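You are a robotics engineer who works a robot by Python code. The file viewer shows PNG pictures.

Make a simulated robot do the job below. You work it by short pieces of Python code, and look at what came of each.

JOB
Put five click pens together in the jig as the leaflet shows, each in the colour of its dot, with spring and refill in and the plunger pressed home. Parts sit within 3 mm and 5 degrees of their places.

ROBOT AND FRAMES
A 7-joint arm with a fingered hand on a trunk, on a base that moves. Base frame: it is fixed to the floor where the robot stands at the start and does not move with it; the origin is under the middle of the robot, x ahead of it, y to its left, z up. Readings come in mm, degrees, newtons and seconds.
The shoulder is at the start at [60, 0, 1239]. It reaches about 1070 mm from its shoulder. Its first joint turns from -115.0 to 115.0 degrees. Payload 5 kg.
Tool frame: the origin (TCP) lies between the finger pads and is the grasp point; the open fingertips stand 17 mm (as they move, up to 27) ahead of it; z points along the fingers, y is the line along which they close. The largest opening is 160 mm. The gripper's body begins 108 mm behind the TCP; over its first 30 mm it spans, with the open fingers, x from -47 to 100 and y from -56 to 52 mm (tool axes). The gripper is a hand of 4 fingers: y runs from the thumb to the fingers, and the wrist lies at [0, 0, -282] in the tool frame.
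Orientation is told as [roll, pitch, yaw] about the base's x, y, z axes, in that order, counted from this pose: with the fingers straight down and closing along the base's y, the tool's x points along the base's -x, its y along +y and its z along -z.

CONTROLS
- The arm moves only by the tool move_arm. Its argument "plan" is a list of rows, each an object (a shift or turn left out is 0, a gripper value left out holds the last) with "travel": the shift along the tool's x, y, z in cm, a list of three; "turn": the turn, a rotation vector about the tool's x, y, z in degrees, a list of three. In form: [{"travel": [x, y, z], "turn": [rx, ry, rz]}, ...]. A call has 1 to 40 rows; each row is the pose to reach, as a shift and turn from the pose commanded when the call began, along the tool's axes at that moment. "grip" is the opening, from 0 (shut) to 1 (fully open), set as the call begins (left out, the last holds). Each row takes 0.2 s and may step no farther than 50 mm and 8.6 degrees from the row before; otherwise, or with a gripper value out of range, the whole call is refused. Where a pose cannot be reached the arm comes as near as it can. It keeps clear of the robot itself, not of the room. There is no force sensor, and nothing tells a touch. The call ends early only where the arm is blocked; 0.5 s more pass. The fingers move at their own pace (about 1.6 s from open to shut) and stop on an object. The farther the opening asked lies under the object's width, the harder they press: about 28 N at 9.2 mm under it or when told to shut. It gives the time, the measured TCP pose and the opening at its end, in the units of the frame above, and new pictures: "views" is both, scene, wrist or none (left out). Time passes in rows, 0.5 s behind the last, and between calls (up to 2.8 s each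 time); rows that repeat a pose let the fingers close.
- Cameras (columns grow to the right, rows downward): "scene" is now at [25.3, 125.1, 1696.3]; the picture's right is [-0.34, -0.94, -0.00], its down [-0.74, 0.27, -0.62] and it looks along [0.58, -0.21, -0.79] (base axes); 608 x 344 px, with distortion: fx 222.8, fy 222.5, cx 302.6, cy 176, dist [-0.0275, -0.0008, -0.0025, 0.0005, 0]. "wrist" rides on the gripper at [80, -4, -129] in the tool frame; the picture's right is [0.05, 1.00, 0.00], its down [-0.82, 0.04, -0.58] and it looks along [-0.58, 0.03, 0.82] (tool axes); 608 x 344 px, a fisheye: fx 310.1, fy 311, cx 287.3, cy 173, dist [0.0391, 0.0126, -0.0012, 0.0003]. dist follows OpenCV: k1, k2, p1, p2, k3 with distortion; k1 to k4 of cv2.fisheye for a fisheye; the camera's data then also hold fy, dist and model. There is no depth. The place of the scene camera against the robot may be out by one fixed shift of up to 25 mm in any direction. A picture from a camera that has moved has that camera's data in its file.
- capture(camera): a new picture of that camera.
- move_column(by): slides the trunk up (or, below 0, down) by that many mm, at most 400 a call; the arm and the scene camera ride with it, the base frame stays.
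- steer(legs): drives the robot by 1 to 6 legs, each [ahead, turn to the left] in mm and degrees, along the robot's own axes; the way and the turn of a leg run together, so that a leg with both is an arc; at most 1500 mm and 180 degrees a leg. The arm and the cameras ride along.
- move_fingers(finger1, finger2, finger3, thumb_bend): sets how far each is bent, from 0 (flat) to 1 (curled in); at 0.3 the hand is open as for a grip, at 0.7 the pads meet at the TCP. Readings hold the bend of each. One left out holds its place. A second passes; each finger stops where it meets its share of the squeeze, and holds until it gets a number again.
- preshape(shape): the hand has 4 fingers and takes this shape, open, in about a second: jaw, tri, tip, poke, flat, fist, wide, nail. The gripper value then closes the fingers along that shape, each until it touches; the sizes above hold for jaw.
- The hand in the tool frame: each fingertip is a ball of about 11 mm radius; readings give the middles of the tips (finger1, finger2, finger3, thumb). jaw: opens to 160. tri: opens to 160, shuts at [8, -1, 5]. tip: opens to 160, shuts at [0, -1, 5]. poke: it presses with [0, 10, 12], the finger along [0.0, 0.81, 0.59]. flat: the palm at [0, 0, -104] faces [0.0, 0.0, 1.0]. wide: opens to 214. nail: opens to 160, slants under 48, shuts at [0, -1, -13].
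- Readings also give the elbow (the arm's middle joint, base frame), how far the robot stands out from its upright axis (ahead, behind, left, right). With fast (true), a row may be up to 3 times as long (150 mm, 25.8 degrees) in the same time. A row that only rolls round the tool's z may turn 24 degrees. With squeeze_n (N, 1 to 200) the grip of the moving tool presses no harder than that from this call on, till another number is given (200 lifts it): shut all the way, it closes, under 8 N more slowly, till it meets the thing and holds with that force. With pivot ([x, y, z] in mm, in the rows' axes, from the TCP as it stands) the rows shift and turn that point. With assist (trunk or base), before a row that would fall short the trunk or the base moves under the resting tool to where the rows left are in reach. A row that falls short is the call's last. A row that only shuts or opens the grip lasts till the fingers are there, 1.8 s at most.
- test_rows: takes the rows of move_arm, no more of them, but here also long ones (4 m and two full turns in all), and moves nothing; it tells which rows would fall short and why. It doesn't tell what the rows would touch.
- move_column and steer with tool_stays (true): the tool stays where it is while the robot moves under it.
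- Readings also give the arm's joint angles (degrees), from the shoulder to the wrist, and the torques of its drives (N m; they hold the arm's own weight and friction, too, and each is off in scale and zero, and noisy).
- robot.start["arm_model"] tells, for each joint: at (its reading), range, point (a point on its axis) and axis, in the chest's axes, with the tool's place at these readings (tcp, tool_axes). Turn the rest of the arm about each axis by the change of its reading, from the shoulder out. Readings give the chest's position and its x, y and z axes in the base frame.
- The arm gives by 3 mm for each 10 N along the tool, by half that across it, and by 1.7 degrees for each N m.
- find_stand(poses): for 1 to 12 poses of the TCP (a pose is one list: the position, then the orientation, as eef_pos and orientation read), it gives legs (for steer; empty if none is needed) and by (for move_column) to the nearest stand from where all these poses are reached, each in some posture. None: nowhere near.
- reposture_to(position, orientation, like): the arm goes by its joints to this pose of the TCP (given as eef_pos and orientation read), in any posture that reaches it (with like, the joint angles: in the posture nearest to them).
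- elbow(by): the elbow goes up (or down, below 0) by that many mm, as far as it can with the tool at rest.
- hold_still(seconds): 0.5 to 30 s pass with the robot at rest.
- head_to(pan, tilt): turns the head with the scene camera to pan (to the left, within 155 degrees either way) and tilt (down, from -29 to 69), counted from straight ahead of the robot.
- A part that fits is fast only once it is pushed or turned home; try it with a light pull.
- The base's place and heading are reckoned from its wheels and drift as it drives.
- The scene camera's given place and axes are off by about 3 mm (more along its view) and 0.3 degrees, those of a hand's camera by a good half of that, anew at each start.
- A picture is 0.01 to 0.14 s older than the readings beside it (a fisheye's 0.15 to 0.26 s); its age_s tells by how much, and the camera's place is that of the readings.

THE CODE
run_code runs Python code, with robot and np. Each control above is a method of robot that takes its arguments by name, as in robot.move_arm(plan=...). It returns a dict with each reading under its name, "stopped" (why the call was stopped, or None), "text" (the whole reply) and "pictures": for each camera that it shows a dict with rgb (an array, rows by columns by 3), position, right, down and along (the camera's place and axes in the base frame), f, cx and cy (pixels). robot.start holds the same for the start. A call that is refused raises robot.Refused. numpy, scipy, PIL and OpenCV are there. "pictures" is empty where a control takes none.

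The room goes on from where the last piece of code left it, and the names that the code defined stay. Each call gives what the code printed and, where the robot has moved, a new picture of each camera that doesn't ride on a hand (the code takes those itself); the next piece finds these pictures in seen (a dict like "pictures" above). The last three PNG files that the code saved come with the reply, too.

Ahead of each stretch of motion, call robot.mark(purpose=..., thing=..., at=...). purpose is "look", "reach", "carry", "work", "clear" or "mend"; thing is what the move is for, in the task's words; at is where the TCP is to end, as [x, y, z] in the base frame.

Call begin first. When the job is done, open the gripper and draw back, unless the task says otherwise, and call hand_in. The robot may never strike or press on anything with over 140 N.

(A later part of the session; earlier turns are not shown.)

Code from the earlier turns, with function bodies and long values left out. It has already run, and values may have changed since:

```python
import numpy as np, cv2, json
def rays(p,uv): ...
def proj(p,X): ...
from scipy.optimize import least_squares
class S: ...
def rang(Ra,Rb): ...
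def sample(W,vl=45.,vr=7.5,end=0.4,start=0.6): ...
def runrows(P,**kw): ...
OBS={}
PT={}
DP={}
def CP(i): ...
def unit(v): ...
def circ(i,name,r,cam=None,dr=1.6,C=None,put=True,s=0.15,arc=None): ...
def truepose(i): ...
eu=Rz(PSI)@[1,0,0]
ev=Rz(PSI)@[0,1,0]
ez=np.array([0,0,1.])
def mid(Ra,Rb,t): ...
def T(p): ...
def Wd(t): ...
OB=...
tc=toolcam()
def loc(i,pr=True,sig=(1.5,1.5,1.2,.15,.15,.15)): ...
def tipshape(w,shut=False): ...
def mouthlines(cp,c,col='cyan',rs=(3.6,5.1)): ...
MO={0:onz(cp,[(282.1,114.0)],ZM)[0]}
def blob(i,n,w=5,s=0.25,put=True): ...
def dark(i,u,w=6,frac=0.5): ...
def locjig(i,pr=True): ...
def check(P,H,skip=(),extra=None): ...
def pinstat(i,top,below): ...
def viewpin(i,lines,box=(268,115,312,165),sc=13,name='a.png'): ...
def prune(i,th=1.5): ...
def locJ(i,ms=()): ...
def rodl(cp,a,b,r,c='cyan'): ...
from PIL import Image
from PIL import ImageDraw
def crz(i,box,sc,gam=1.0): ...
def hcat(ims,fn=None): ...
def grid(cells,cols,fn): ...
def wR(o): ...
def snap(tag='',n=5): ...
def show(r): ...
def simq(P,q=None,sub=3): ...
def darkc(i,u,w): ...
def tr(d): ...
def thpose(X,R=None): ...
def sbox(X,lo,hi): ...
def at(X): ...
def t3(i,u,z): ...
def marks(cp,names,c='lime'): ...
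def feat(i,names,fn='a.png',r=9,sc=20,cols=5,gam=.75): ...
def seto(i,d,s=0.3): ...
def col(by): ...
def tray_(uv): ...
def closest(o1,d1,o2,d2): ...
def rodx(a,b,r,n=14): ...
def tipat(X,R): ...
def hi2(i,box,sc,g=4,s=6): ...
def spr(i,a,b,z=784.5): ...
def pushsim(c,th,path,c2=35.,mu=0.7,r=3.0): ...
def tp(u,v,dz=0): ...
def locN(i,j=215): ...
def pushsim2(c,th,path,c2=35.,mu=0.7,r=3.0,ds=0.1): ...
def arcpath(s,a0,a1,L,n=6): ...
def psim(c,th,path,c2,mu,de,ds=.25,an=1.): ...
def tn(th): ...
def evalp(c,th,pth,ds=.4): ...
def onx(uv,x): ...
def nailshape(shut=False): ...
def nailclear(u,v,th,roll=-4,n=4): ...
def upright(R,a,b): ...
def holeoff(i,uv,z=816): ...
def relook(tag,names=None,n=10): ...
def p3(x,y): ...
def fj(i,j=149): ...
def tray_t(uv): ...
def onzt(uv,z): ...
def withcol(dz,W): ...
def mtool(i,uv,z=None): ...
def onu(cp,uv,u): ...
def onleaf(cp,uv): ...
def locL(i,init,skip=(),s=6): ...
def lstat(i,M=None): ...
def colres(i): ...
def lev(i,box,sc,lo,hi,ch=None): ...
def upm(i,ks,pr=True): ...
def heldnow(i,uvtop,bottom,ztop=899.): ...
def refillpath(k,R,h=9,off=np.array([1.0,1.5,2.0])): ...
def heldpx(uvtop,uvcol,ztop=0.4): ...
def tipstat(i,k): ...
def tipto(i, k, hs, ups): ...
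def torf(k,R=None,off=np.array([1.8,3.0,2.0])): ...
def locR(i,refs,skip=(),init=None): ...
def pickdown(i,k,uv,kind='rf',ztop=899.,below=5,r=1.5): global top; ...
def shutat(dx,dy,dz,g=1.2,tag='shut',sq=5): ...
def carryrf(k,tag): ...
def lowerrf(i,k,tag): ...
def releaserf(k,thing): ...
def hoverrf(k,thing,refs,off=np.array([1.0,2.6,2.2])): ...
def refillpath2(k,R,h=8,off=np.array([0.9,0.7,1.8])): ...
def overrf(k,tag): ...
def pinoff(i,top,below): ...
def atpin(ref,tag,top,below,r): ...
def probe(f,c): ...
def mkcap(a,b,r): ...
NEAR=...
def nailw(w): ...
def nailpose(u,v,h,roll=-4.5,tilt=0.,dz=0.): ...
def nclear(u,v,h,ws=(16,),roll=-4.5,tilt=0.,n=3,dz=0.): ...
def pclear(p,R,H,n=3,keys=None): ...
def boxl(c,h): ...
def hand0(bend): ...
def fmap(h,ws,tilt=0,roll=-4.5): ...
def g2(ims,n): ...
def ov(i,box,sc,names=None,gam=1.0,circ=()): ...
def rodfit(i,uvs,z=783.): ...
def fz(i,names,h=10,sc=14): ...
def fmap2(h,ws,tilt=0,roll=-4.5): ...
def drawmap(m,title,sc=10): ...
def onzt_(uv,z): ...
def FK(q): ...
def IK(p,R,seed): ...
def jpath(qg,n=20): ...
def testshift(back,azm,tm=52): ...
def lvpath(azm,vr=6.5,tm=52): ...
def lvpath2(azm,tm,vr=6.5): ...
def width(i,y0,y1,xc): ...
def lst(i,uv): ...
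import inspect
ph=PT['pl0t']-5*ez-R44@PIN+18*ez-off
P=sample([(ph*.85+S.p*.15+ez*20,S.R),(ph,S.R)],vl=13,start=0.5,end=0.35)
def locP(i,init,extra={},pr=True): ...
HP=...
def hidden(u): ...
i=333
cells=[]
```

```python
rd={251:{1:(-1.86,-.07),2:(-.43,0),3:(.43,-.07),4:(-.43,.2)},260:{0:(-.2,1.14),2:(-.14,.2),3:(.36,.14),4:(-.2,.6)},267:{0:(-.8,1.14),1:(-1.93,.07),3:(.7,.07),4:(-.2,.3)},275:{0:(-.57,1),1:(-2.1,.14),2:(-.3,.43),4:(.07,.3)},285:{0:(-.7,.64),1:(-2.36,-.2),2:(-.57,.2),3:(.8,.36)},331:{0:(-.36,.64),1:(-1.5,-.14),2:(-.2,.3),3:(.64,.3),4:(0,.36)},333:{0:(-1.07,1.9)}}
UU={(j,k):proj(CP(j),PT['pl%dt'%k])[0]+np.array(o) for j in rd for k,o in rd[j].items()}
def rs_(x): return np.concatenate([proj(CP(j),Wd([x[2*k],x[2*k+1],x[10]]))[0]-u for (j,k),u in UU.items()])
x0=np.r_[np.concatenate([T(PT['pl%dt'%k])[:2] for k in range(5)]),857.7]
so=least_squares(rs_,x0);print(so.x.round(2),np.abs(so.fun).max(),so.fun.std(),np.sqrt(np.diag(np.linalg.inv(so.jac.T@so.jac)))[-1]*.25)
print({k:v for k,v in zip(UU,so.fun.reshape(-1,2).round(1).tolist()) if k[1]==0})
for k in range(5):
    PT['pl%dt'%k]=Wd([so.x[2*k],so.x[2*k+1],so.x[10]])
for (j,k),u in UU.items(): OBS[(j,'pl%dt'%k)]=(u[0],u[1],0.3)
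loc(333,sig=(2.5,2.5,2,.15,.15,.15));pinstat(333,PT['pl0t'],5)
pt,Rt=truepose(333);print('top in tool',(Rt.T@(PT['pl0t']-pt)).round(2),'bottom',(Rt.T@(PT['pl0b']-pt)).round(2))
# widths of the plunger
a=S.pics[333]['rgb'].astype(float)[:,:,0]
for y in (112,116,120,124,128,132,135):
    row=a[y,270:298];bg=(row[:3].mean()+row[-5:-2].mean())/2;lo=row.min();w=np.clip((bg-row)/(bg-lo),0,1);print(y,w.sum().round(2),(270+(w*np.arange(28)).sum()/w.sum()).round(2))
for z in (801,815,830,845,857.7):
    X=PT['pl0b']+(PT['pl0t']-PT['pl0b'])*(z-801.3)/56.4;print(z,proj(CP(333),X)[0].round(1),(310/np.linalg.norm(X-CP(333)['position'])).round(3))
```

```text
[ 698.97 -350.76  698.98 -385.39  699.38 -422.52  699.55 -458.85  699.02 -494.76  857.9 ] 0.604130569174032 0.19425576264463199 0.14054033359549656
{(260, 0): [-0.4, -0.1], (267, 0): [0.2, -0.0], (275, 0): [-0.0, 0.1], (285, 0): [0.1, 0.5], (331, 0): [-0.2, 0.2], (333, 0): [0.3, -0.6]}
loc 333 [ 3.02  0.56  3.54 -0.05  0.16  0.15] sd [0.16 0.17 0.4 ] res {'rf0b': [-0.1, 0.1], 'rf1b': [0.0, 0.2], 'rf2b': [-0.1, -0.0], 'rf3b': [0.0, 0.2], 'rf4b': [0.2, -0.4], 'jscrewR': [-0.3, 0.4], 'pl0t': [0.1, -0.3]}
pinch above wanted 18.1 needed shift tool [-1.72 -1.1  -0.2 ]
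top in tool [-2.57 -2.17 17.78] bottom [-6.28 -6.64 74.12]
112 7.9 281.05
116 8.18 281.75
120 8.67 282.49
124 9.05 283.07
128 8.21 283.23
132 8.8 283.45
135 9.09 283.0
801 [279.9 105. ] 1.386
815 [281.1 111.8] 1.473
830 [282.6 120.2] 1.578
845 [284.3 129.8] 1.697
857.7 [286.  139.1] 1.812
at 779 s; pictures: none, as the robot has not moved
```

```python
PINP=np.array([-0.35,-0.2,5.])
def plstat(i,k,below=5):
    pt,Rt=truepose(i);top=PT['pl%dt'%k];ax=unit(PT['pl%db'%k]-top);d=top+ax*below-(pt+Rt@PINP);s=Rt.T@(d*[1,1,0])
    print('pinch above wanted %.1f'%(-d[2]),'needed shift tool',s.round(2),'top px',proj(CP(i),top)[0].round(1));return d
def atpl(k,ref,tag):
    snap(tag,20);j=S.i;locP(j,DP[ref]);d=plstat(j,k);top=PT['pl%dt'%k]
    viewpin(j,rodl(CP(j),top,top-5*ez,2.4)+[(proj(tc,PINP+np.array([[-3,0,0],[3,0,0]])),'magenta')],box=(268,110,312,170),sc=14);return d
d=plstat(333,0)
robot.mark(purpose='reach',thing='blue plunger',at=[float(x) for x in PT['pl0t']-5*ez])
runrows([(S.p+d*[.9,.9,.45],S.R),(S.p+d*[.9,.9,.85],S.R),(S.p+d*[.9,.9,1],S.R)]);S.last=robot.hold_still(seconds=0.5)
d=atpl(0,333,'at pl0')
```

```text
pinch above wanted 18.0 needed shift tool [-1.31 -1.02 -0.17] top px [286.  139.1]
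t 780.4 stop None T [ 695.  -352.3  855.4] w 14.4 q [11.3, 66.7, 16.6, 88.2, -46.0, 28.7, 70.7] chest 1341.6
   err [-7.2  1.7 -4.8] [ 0.16 -0.14  0.61]
pic 334 at pl0
loc 334 [2.61 0.49 3.6  0.05 0.19 0.16] sd [0.16 0.18 0.43] res {'rf0b': [0.0, -0.0], 'rf1b': [0.2, 0.1], 'rf2b': [-0.3, -0.2], 'rf3b': [0.0, 0.2], 'rf4b': [0.0, -0.3], 'jscrewR': [0.0, 0.6]}
pinch above wanted 0.9 needed shift tool [ 1.18 -0.02  0.08] top px [290.8 149.3]
at 781 s; pictures: scene, a.png
```

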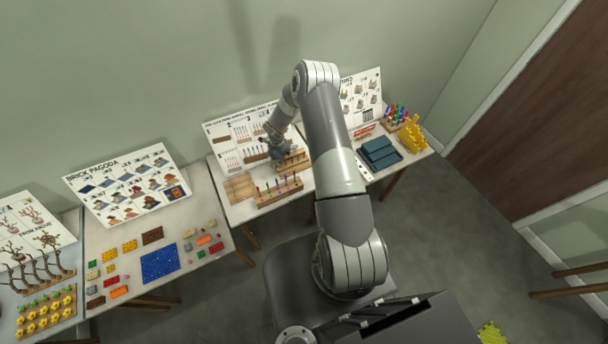

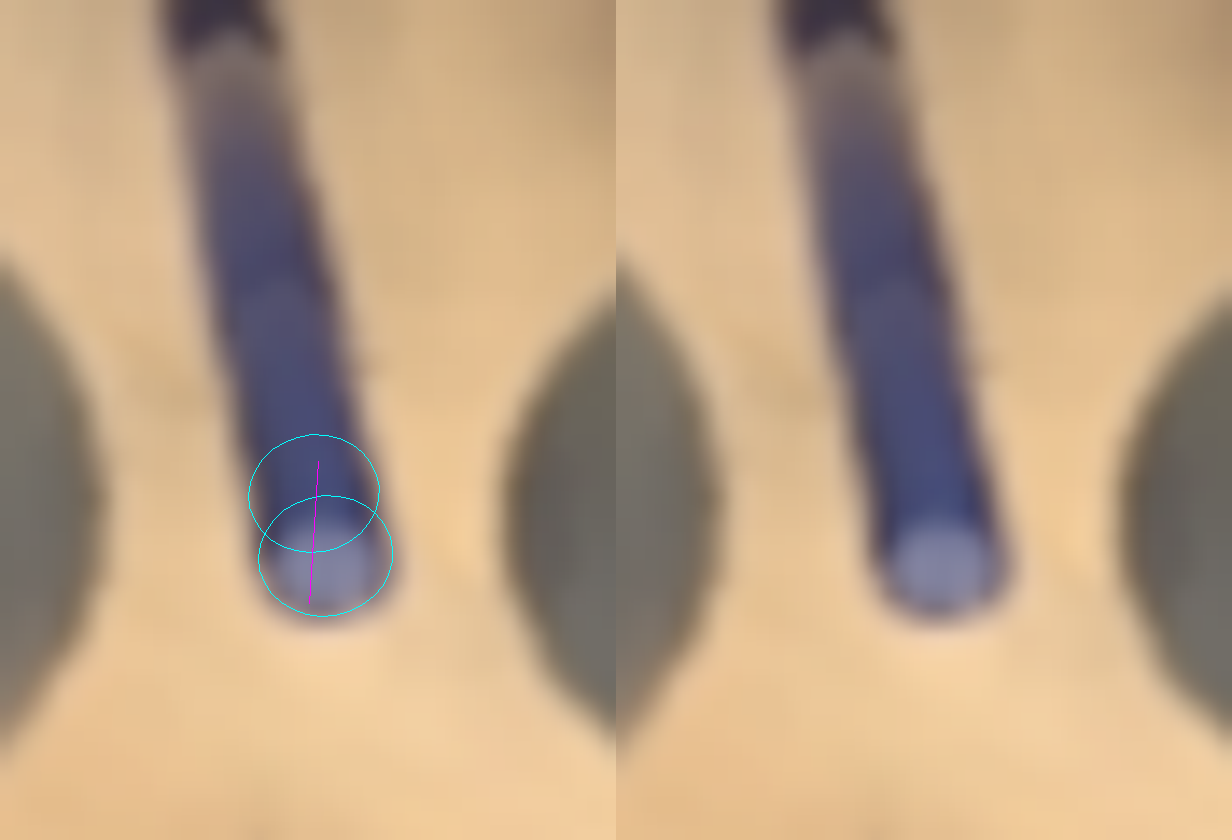

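```python
for j in range(151,len(S.pics)):
    a,b=S.pics[j-1],S.pics[j];dc=b['cmd'][0]-a['cmd'][0];de=b['eef']-a['eef']
    if 0.05<np.linalg.norm(dc[:2])<4 and abs(dc[2])<25 and rang(a['cmd'][1],b['cmd'][1])<3 and j>225:
        tr_=(truepose(j)[0]-truepose(j-1)[0]).round(1) if j in DP and j-1 in DP else None
        print(j,b['tag'][:22].ljust(22),'cmd',dc.round(1),'err',(de-dc).round(1),'true',tr_)
```

```text
226 refill at its hole     cmd [ 1.3 -0.9 -5. ] err [0.8 2.9 1. ] true [ 2.2 -0.7 -3.4]
227 refill at its hole 2   cmd [-0.8 -0.2 -1.2] err [-0.8 -2.  -0.4] true [-1.1 -0.9 -1.7]
228 refill entering        cmd [ 0.2  0.4 -6. ] err [0.2 0.3 0.3] true [ 0.3  0.  -2.9]
231 refill at hole 4       cmd [-0.7  0.6  0.3] err [-1.6 -0.8 -0.3] true [-0.9  0.5  0.7]
243 over purple 3b         cmd [ 3.7  0.4 -4.5] err [ 2.2 -2.8  1.4] true [ 4.4 -0.3 -3.8]
244 over purple 3c         cmd [-0.8  0.8 -1. ] err [ 0.3  1.3 -1.9] true [-0.9  0.1 -2. ]
245 over purple 3d         cmd [-0.   0.6  0. ] err [-1.5  0.5  1.3] true [ 0.3  0.9 -0.1]
252 at rf0                 cmd [ -0.8  -1.7 -18.4] err [0.3 0.1 0.8] true [ -1.3  -0.7 -18.3]
255 rf in green a          cmd [ -0.2   1.6 -16.7] err [-1.   1.1  1.3] true [ -0.4   3.1 -14.9]
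256 rf in green b          cmd [  0.2  -1.8 -15.3] err [-1.  -0.6 -0.1] true [  0.9  -2.3 -16.1]
257 rf in green c          cmd [ -0.6   0.3 -10.7] err [1.2 1.6 1.5] true [ -2.3   1.9 -10.8]
261 at rf1                 cmd [  2.2   1.4 -18.6] err [2.9 1.4 0.9] true [  4.6   3.  -17.7]
262 rf1 shut               cmd [-1.6 -1.5 -0.7] err [-1.5  1.6  0.9] true [-2.1 -0.8 -0.5]
272 rf over black c        cmd [ 1.2  0.2 -1.3] err [-0.1 -0.7  0.8] true [ 1.1 -0.1 -0.2]
277 at rf3 b               cmd [ 0.9  0.9 -0.7] err [ 0.9  1.3 -1.1] true [ 1.6  1.3 -1.5]
278 at rf3 c               cmd [-0.6 -1.1  0. ] err [-0.7 -0.1  0.1] true [-1.1 -0.8 -0.5]
282 rf over red b          cmd [ 2.4 -0.2 -2. ] err [ 1.2 -0.4 -0.9] true [ 2.3  1.2 -3.6]
286 at rf4 b               cmd [ -1.   -1.  -17.2] err [ 0.3 -0.9  0.7] true [ -1.2  -1.1 -17.5]
297 pad low                cmd [ 1.5 -0.2 -9. ] err [0.4 0.9 0.7] true [ 1.6  1.  -8.4]
303 pad 2 low b            cmd [ 1.6 -0.2 -5. ] err [ 0.7 -0.  -0.6] true [ 2.  -0.6 -5.8]
306 behind tip low         cmd [-1.2 -0.9 -7. ] err [-0.3 -0.5 -3.7] true [-0.6 -0.9 -7.4]
318 over collar b          cmd [ 0.4 -2.3 -2. ] err [-1.2 -0.9 -0.3] true [ 0.2 -3.  -2.1]
326 blue refill gap 6      cmd [ -1.1   3.5 -12. ] err [-0.5  0.5  1.6] true [ -1.    4.2 -10.1]
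334 at pl0                 cmd [ -1.5  -0.2 -18. ] err [-2.3 -1.   1.6] true [ -2.5  -1.  -17.2]
at 781 s; pictures: none, as the robot has not moved
```

```python
def shutpl(k,dx,dy,dz,tag,sq=6,g=1.2):
    p=S.p+S.R@np.array([dx,dy,0.])*[1,1,0]+ez*dz
    runrows([(p,S.R)]*5,grip=g/160,squeeze_n=sq);S.last=robot.hold_still(seconds=0.6)
    snap(tag,20);j=S.i;locP(j,DP[j-1]);print(S.last['gripper_width'],S.last['fingertips']);d=plstat(j,k);top=PT['pl%dt'%k]
    viewpin(j,rodl(CP(j),top,top-5*ez,2.4)+[(proj(tc,PINP+np.array([[-3,0,0],[3,0,0]])),'magenta')],box=(268,105,312,170),sc=14)
shutpl(0,0.75,0,-0.7,'pl0 shut')
```

```text
t 782.7 stop None T [ 698.  -352.   855.4] w 2.8 q [11.2, 66.9, 16.6, 87.8, -46.0, 28.9, 70.6] chest 1341.6
   err [-4.8  2.  -4.1] [ 0.16 -0.14  0.61]
pic 335 pl0 shut
loc 335 [1.76 1.68 2.86 0.06 0.09 0.06] sd [0.15 0.19 0.42] res {'rf0b': [0.0, 0.1], 'rf1b': [0.1, 0.0], 'rf2b': [-0.1, -0.4], 'rf3b': [0.1, 0.3], 'jscrewR': [-0.3, 0.3], 'rf4b': [-0.0, -0.3]}
2.8 [[30.9, 99.3, 2.8], [0.4, 10.3, 6.1], [-30.3, 105.7, 0.3], [0.0, -13.3, 3.9]]
pinch above wanted -0.1 needed shift tool [-0.33 -0.27 -0.04] top px [290.3 152.8]
at 783 s; pictures: scene, a.png
```

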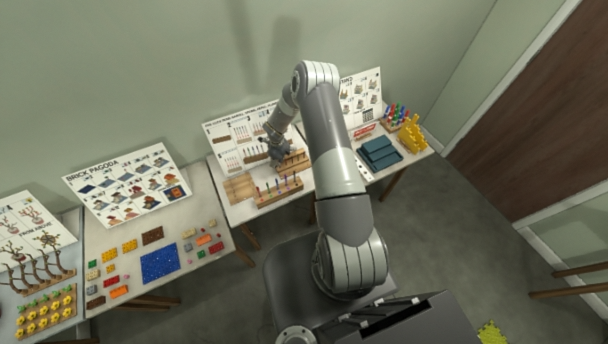

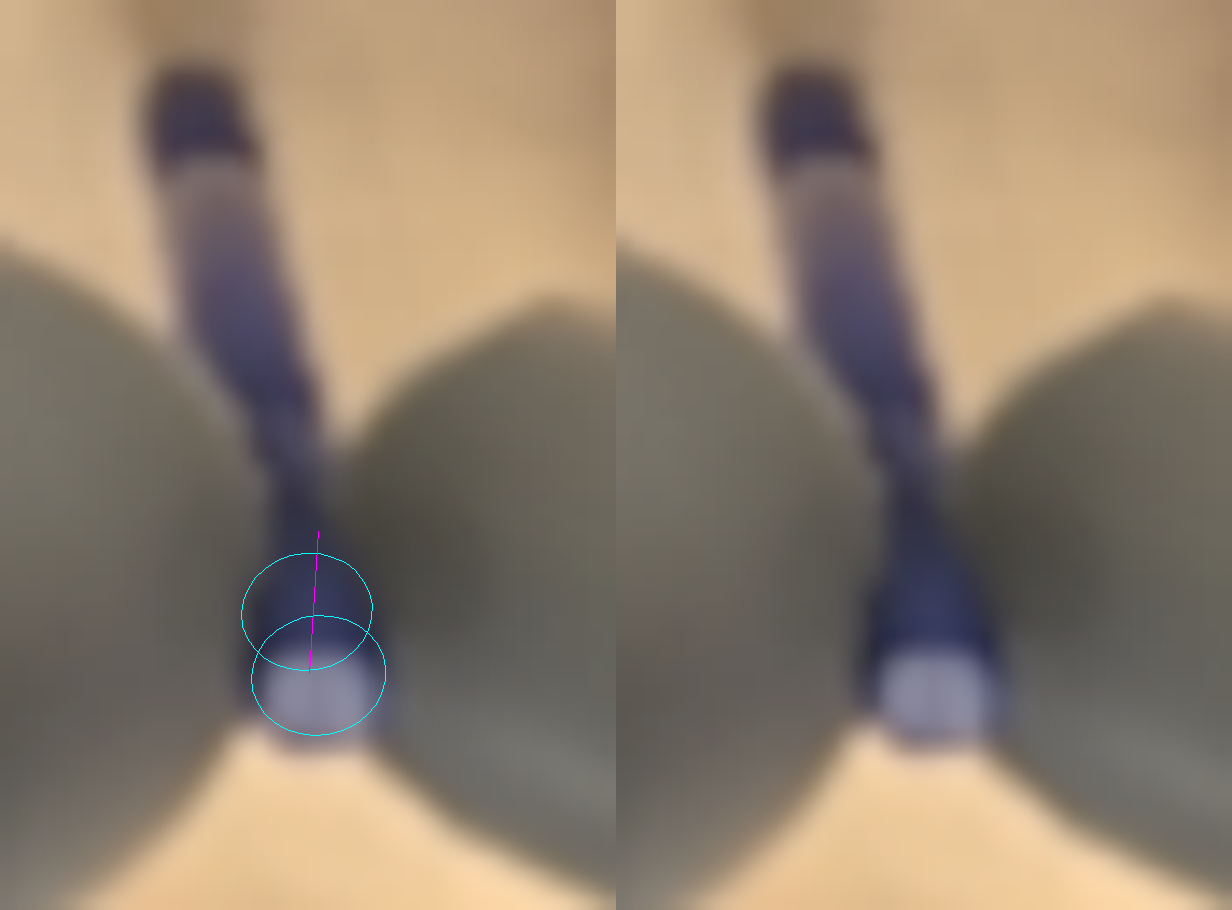

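```python
robot.mark(purpose='carry',thing='blue plunger',at=[float(x) for x in MO[2]+ez*8])
col(20);S.last=robot.hold_still(seconds=0.5);snap('pl0 lifted',25);j=S.i;locP(j,DP[j-1]);print(S.last['gripper_width'],S.last['fingertips'])
hcat([crz(m,(268,85,312,170),14,0.7) for m in (j-1,j)],'a.png')
pt,Rt=truepose(335);A_=Rt.T@(PT['pl0t']-pt);B_=Rt.T@(PT['pl0b']-pt);print(A_,B_)
for L in (60,64,68,72): print(L,proj(tc,A_+unit(B_-A_)*L)[0].round(2))
```

```text
t 784.2 stop None T [ 696.9 -351.   874.6] w 2.8 q [11.2, 66.8, 16.7, 88.0, -46.2, 28.9, 70.8] chest 1359.7
   err [-6.1  2.8 -4.9] [ 0.16 -0.14  0.61]
pic 336 pl0 lifted
loc 336 [2.52 1.33 2.4  0.06 0.1  0.11] sd [0.2  0.2  0.45] res {'rf0b': [-0.1, 0.0], 'rf1b': [0.2, -0.0], 'rf2b': [-0.1, -0.1], 'rf3b': [0.0, 0.3], 'rf4b': [-0.0, -0.3], 'jscrewR': [-0.1, 0.3]}
2.8 [[30.9, 99.3, 2.8], [0.4, 10.3, 6.1], [-30.3, 105.7, 0.3], [0.0, -13.3, 3.9]]
[-0.33 -0.06 -0.09] [-4.19 -4.59 56.23]
60 [282.19 111.08]
64 [281.8  109.07]
68 [281.42 107.12]
72 [281.05 105.24]
at 785 s; pictures: scene, a.png
```

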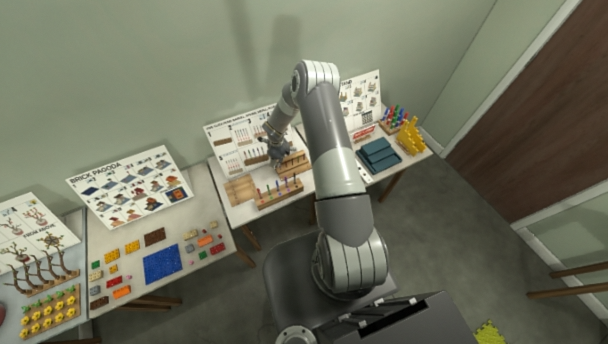

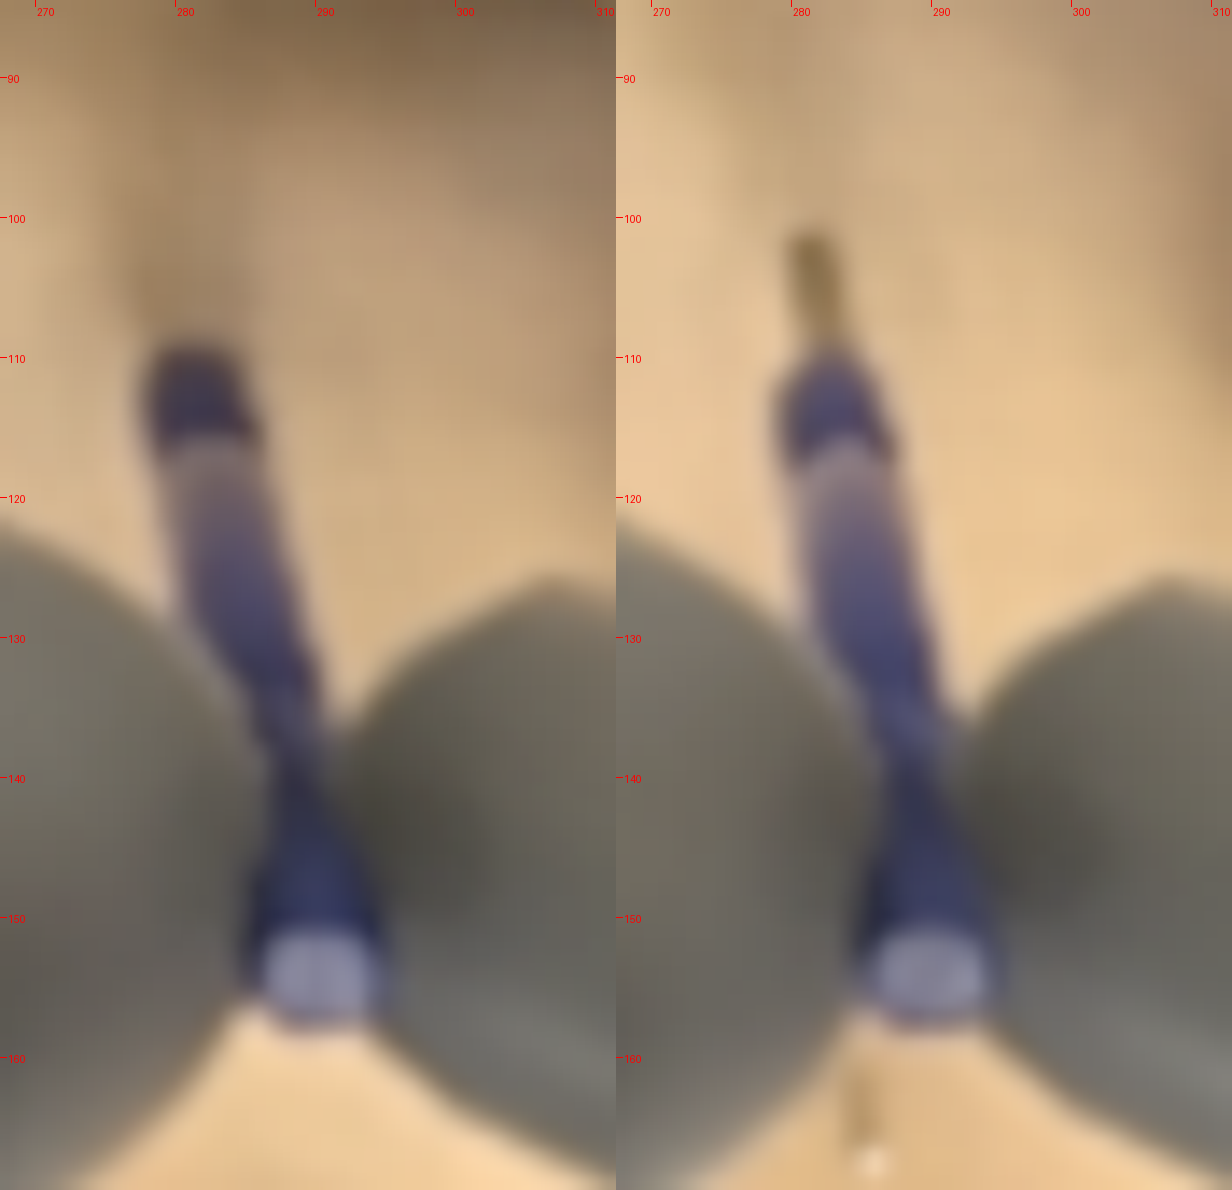

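```python
col(18);S.last=robot.hold_still(seconds=0.5);snap('pl0 lifted 2',25);j=S.i;locP(j,DP[j-1]);print(S.last['gripper_width'],S.last['fingertips'],S.last['trunk travel left (down, up)'])
hcat([crz(m,(268,85,312,170),14,0.7) for m in (j-2,j-1,j)],'a.png')
for h in (0,10,15,20,25): print(h,proj(CP(j),PT['pl0b']+ez*h)[0].round(1),proj(CP(j-1),PT['pl0b']+ez*h)[0].round(1))
```

```text
t 785.7 stop None T [ 698.2 -350.9  892.2] w 2.8 q [11.2, 67.1, 16.8, 87.7, -46.5, 28.9, 71.0] chest 1380.7
   err [-4.8  3.1 -8.4] [ 0.16 -0.14  0.61]
pic 337 pl0 lifted 2
loc 337 [3.22 1.68 3.62 0.04 0.05 0.19] sd [0.23 0.25 0.49] res {'rf0b': [0.0, 0.1], 'rf1b': [0.0, 0.1], 'rf2b': [-0.0, -0.1], 'rf3b': [-0.0, 0.2], 'rf4b': [0.2, -0.6], 'jscrewR': [-0.4, 0.3]}
2.8 [[30.9, 99.3, 2.8], [0.4, 10.3, 6.1], [-30.3, 105.7, 0.3], [0.0, -13.3, 3.9]] [-988.0, 2.0]
0 [280.   96.6] [281.6 103.7]
10 [280.8 100.6] [282.5 108.4]
15 [281.2 102.8] [283.  110.9]
20 [281.6 105. ] [283.5 113.5]
25 [282.  107.3] [284.  116.2]
at 786 s; pictures: scene, a.png
```

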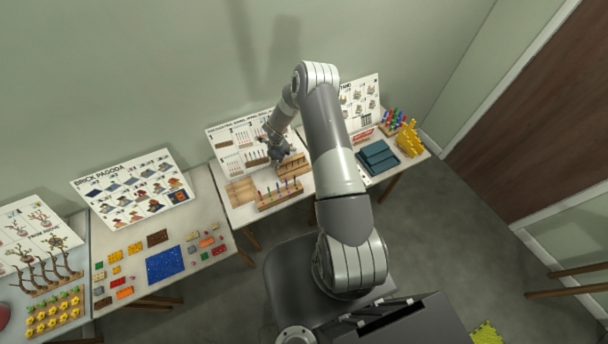

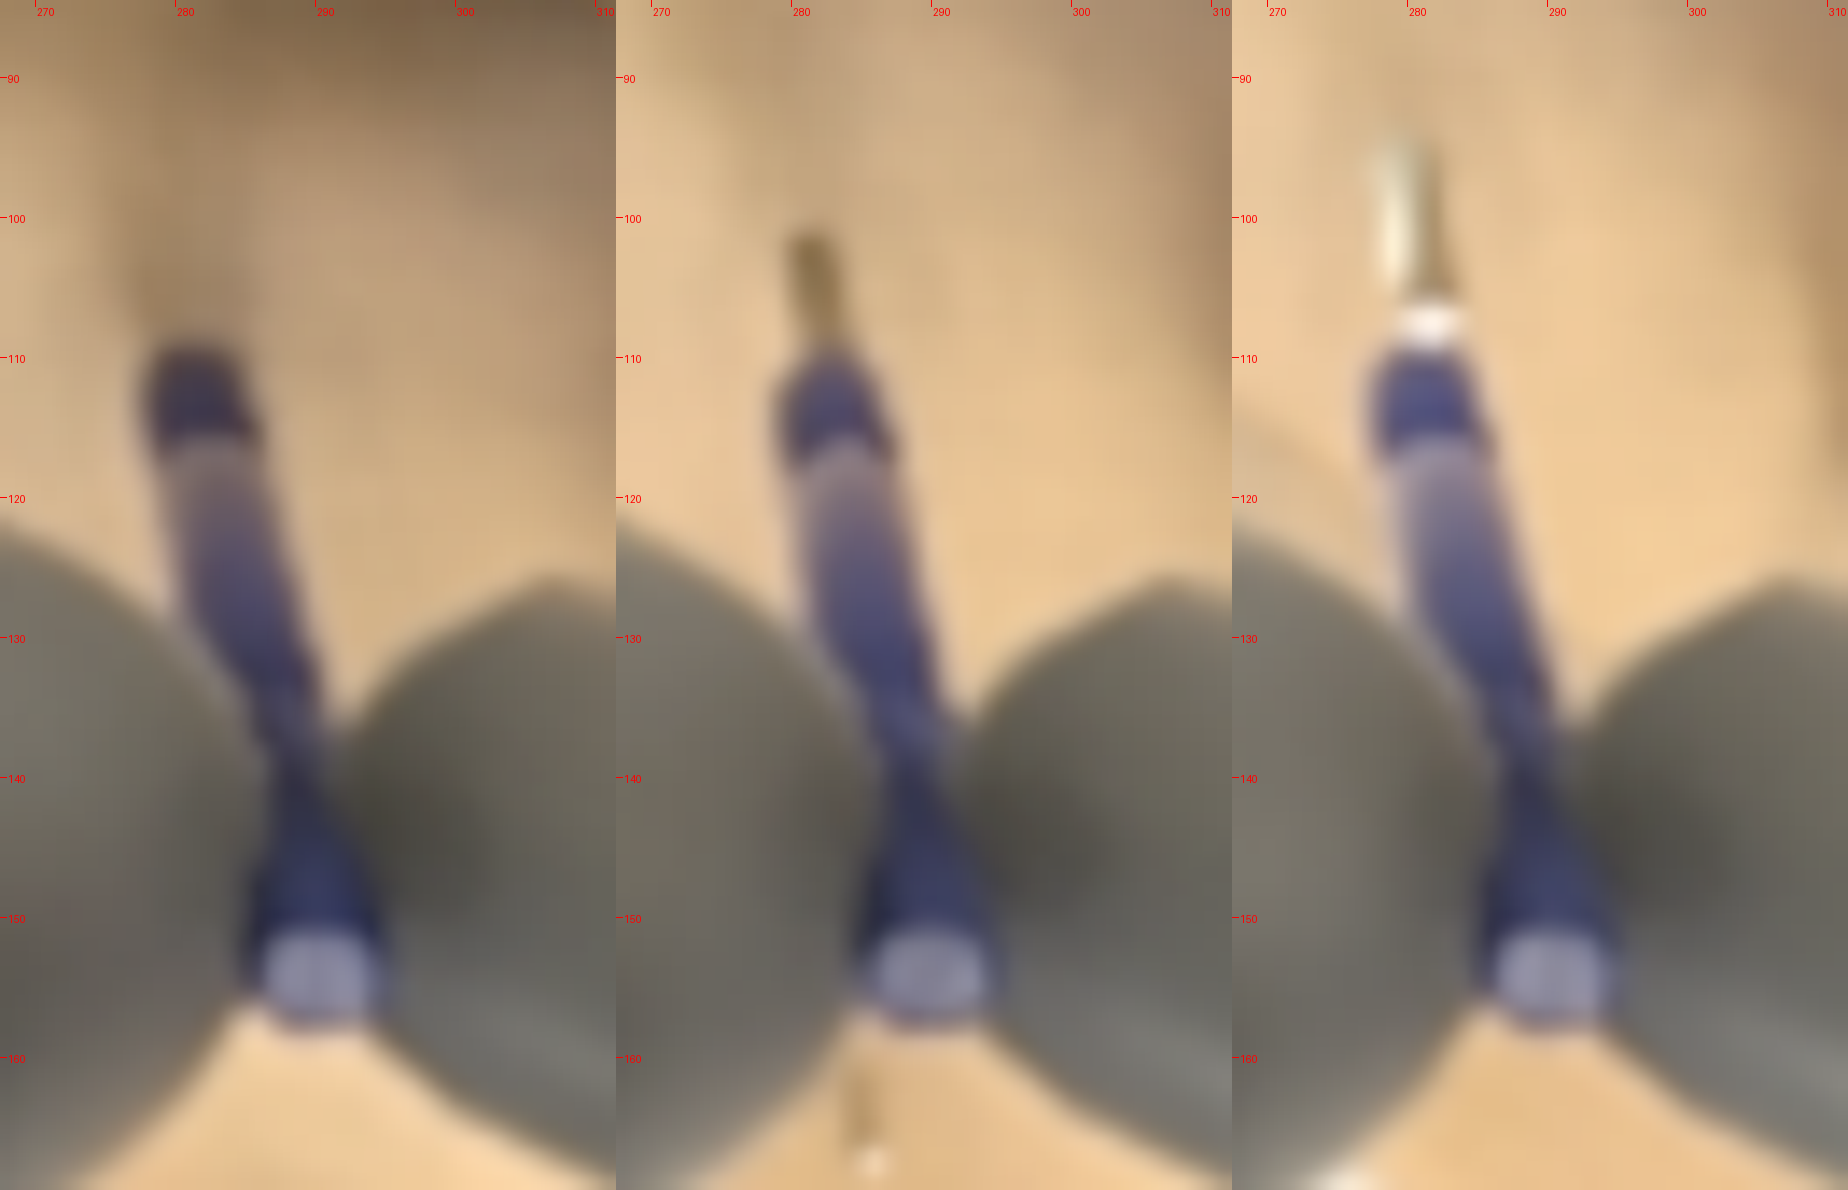

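```python
LP=56.7
def heldpl(top_px,end_px,ztop=-0.3):
    o=tc['position'];d=rays(tc,np.array([top_px],float))[0];A=o+d*(ztop-o[2])/d[2]
    d=rays(tc,np.array([end_px],float))[0];b=d@(o-A);t=-b+np.sqrt(b*b-((o-A)@(o-A)-LP**2));return A,o+d*t
RTOP,TIP=heldpl((290.2,154.1),(281.3,112.7),-0.6);print(RTOP,TIP)
pt,Rt=truepose(337);ax=Rt@unit(TIP-RTOP);print('lean',np.degrees([ax@eu,ax@ev]))
viewpin(337,[(proj(tc,[TIP+2.65*np.array([np.cos(t),np.sin(t),0]) for t in np.linspace(0,6.29,40)]),'cyan'),(proj(tc,[RTOP+2.4*np.array([np.cos(t),np.sin(t),0]) for t in np.linspace(0,6.29,40)]),'cyan')],box=(268,100,312,165),sc=14)
OB.pop('pl0',None);NEAR=[k for k in NEAR if k!='pl0']
def mkpeg(k):
    c=T(PT['pl%db'%k]);return lambda X:np.hypot(np.maximum(np.hypot(X[:,0]-c[0],X[:,1]-c[1])-1.3,0),np.maximum(X[:,2]-826.5,0))
OB['ppeg0']=mkpeg(0)
S.off=pt-S.p;print(S.off)
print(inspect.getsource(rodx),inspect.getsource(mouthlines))
# blue mouth from picture 330 with the jig as reference
i=330;DP[i]=np.array([0.5,-0.5,1.5,0,0,0.]);locjig(i);upm(i,[1,2,3,4])
```

```text
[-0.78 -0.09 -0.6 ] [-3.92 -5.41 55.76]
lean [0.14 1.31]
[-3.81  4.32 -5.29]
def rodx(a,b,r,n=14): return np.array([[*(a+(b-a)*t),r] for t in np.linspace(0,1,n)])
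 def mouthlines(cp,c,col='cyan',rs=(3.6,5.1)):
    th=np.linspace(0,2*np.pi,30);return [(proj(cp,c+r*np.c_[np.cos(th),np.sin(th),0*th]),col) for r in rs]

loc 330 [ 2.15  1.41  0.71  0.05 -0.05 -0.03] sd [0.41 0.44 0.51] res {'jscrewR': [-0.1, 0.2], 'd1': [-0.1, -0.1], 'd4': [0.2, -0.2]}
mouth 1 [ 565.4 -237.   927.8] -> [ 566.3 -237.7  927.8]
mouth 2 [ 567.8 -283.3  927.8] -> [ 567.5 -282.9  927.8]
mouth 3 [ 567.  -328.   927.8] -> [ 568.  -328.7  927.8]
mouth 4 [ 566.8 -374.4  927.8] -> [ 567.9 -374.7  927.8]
at 786 s; pictures: a.png
```

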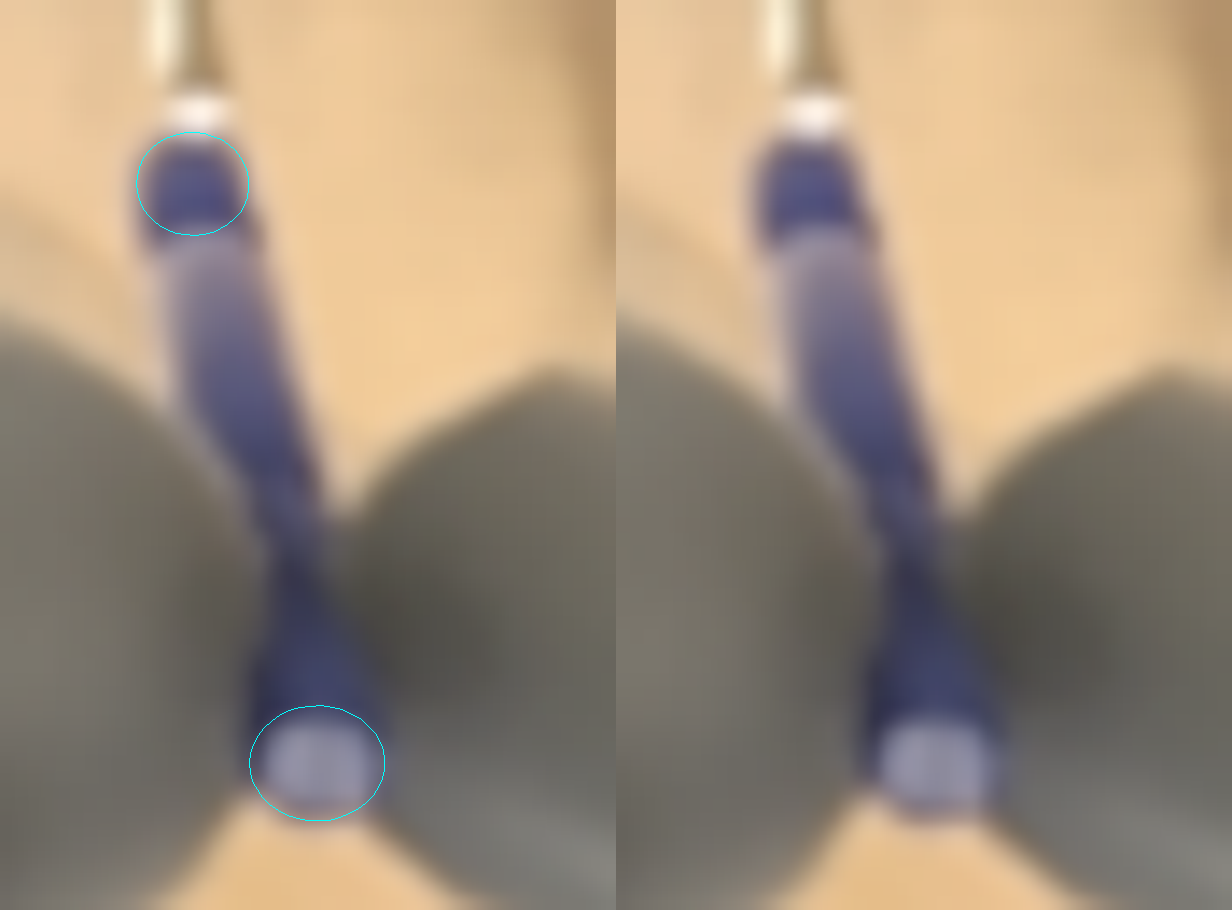

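```python
for j in (335,336,337): print(j,T(truepose(j)[0]).round(2),T(S.pics[j]['eef']).round(1))
def plpath(i,k,h=13,doff=np.zeros(3)):
    pt,Rt=truepose(i);pc,Rc=S.pics[i]['cmd'];Ru=upright(Rt,RTOP,TIP);dR=Ru@Rt.T;R=dR@Rc
    pe=MO[k]+ez*h-Ru@TIP-(pt-pc)-doff;a=T(S.p);b=T(pe)
    f=lambda s,z:Wd([a[0]+(b[0]-a[0])*s,a[1]+(b[1]-a[1])*s,z])
    return [(f(.12,a[2]*.55+(b[2]+4)*.45),mid(S.R,R,.3)),(f(.45,b[2]-6),mid(S.R,R,.7)),(f(.82,b[2]+6),R),(pe,R)]
P=sample(plpath(337,2),vl=24,start=0.45,end=0.25)
check(P,tipshape(5,True),extra=rodx(RTOP,TIP,2.7))
```

```text
335 [ 699.29 -350.62  857.84] [ 698.  -352.   855.4]
336 [ 699.37 -349.89  877.49] [ 696.7 -351.   875.1]
337 [ 699.43 -349.89  895.29] [ 698.  -350.9  892.5]
q range [  1.  43.  11.  89. -46.  18.  71.] [ 11.  65.  17. 120. -46.  29.  91.] max step [2.  3.2 1.4 4.  0.2 2.3 3.3]
11 rows; nearest: [(9.1, 'bar2', 'part', 10), (14.3, 'ppeg0', 'part', 0), (31.6, 'pl1', 'part', 0), (34.2, 'rack3', 'part', 0)]
every row is in reach
at 786 s; pictures: scene
```

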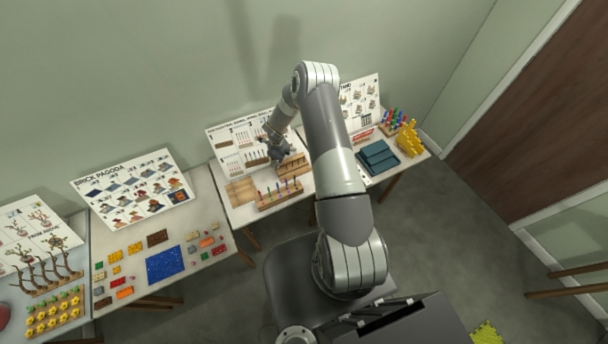

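```python
def tipview(i,k,name='a.png',box=(262,85,306,165),sc=12):
    th=np.linspace(0,6.29,40)
    viewpin(i,mouthlines(CP(i),MO[k],rs=(3,4.6))+[(proj(tc,[TIP+2.65*np.array([np.cos(t),np.sin(t),0]) for t in th]),'magenta'),(proj(tc,[RTOP+2.4*np.array([np.cos(t),np.sin(t),0]) for t in th]),'magenta')],box=box,sc=sc,name=name)
runrows(P);S.last=robot.hold_still(seconds=0.6);snap('pl over blue',25);i=S.i
print(S.last['gripper_width'],S.last['fingertips'])
DP[i]=np.array([2.5,1.,2.5,0,0,0.]);locJ(i,[])
tipstat(i,2);tipview(i,2)
ov(i,(0,0,608,344),3,['m0','m1','m2','m3','m4','d0','d1','d2','d3','d4','jscrewL','jscrewR','rscrewL'],0.9).save('b.png')
```

```text
t 788.7 stop None T [ 564.8 -284.8  994. ] w 2.8 q [1.1, 43.2, 10.8, 120.0, -45.4, 17.5, 89.5] chest 1380.4
   err [-6.8  1.5 -8.2] [0.13 0.05 0.66]
pic 338 pl over blue
2.8 [[30.9, 99.3, 2.8], [0.4, 10.3, 6.1], [-30.3, 105.7, 0.3], [0.0, -13.3, 3.9]]
loc 338 [ 0.9   0.45  0.11 -0.02 -0.04 -0.08] sd [0.46 0.47 0.77] res {'jscrewR': [-0.1, 0.2], 'd2': [-0.1, -0.1], 'd3': [0.2, -0.0]}
tip above mouth 10.6 shift T [2.6  2.28] lean deg [-0.15 -0.  ]
at 789 s; pictures: scene, a.png, b.png
```

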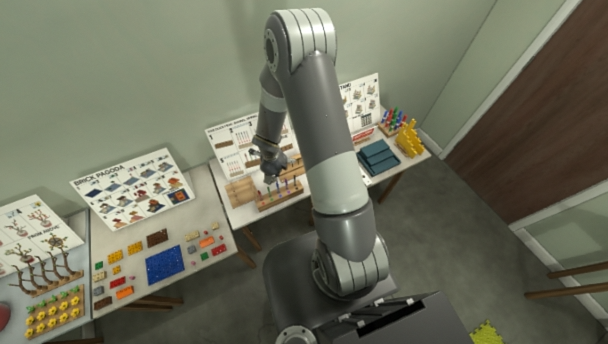

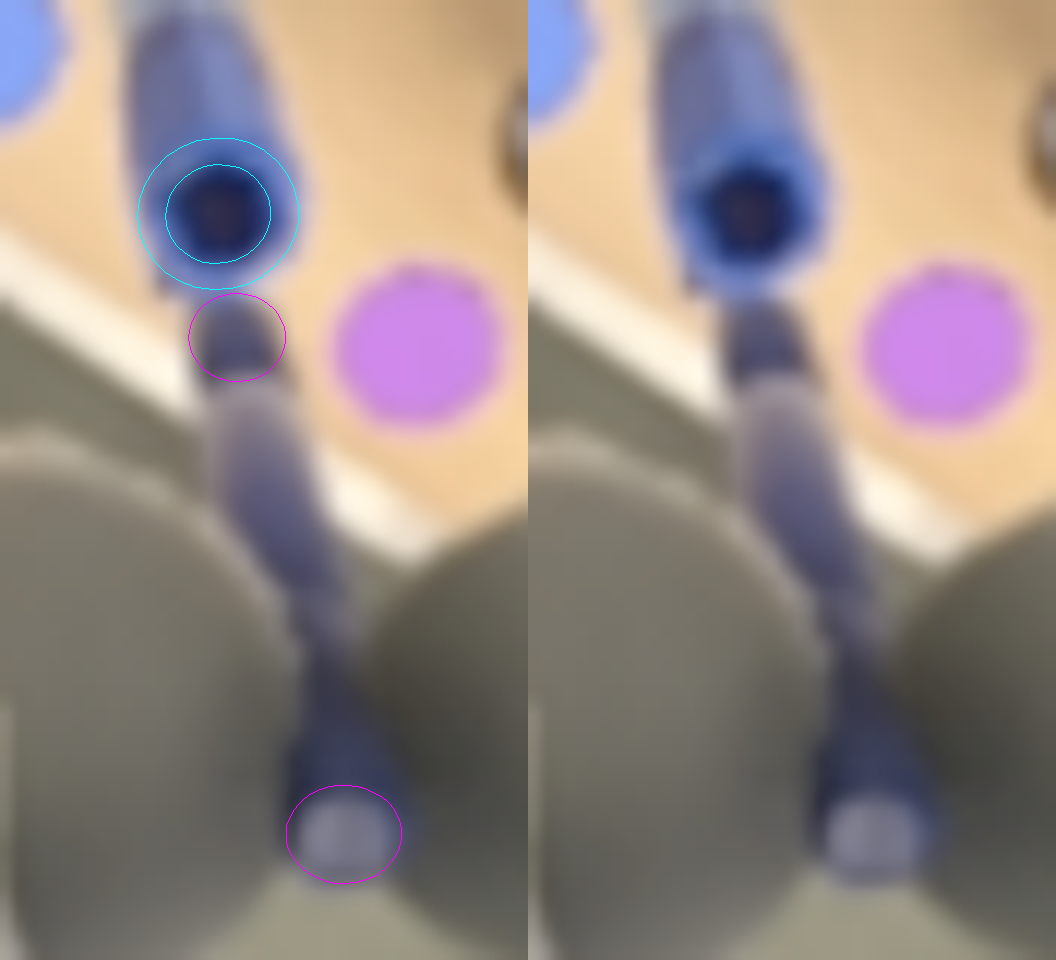

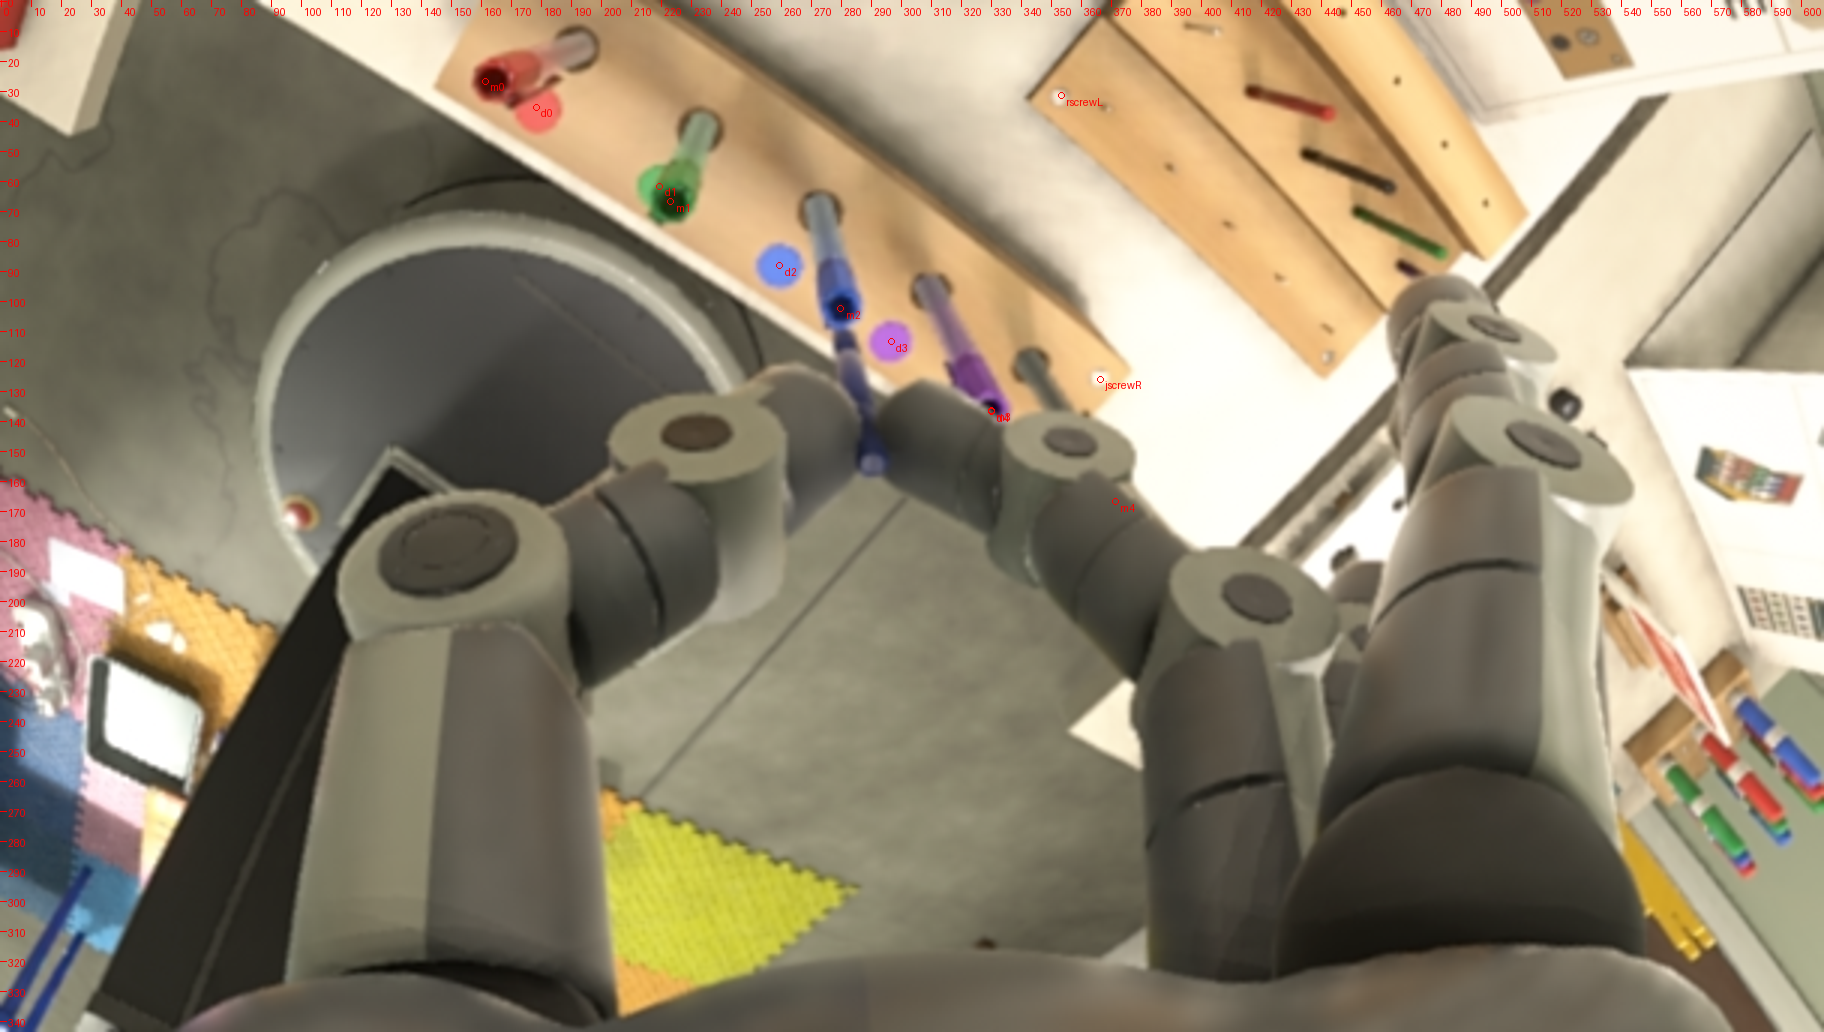

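```python
def locK(i,init,pr=True,dots=range(5)):
    DP[i]=np.array(init,float)
    for k in [k for k in OBS if k[0]==i]: del OBS[k]
    sg=(2.5,2.5,2,.15,.15,.15)
    for it in range(3):
        for n in ('jscrewR','jscrewL','rscrewL'):
            u=proj(CP(i),PT[n])[0]
            if 8<u[0]<600 and 8<u[1]<336 and not hidden2(u): blob(i,n,w=4,s=0.35)
        for n in ['d%d'%k for k in dots]:
            OBS.pop((i,n),None);u=proj(CP(i),PT[n])[0]
            if not(14<u[0]<594 and 12<u[1]<330) or hidden2(u): continue
            try: C,rr,k=circ(i,n,7.3,dr=2.2,put=False)
            except Exception: continue
            if abs(rr-7.35)<0.4 and k>=30: u=proj(CP(i),C)[0];OBS[(i,n)]=(u[0],u[1],0.2 if k>=40 else 0.35)
        if it>0:
            for n in ['rf%db'%k for k in range(5)]:
                u=proj(CP(i),PT[n])[0]
                if not(8<u[0]<600 and 8<u[1]<336) or hidden2(u): continue
                uu,r=dark(i,u,w=3.)
                if 0.7<r<2.4: OBS[(i,n)]=(uu[0],uu[1],0.35)
        loc(i,False,sig=sg);prune(i,1.3)
    loc(i,pr,sig=sg)
HP2=np.array([(92,344),(112,190),(135,168),(182,165),(203,140),(245,128),(262,118),(300,124),(335,134),(372,138),(382,165),(400,182),(440,192),(452,178),(462,100),(485,88),(520,110),(546,160),(530,230),(548,312),(580,344),(380,325),(375,230),(330,192),(295,158),(280,160),(260,200),(195,232),(208,320)],np.float32)
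def hidden2(u): return cv2.pointPolygonTest(HP2,(float(u[0]),float(u[1])),True)>-4
i=338;locK(i,DP[338]);upm(i,[0,2]);tipstat(i,2)
feat(i,['d0','d2','d3','jscrewR','rscrewL','rscrewR','rf2b','rf3b','rf4b','m2'],'a.png',r=10,sc=14,cols=5)
```

```text
loc 338 [ 1.3   1.23  2.22 -0.03 -0.07 -0.1 ] sd [0.46 0.42 0.54] res {'jscrewR': [-0.5, 0.2], 'rscrewL': [0.2, -0.1], 'rf2b': [-0.2, -0.2], 'rf3b': [0.1, 0.1], 'rf4b': [0.2, -0.1], 'd0': [0.0, -0.3], 'd2': [0.1, 0.1], 'd3': [0.0, 0.0]}
mouth 0 [ 567.  -189.6  927.8] -> [ 567.9 -190.1  927.8]
mouth 2 [ 567.5 -282.9  927.8] -> [ 567.7 -282.9  927.8]
tip above mouth 12.7 shift T [2.28 1.68] lean deg [-0.12 -0.03]
at 789 s; pictures: a.png
```

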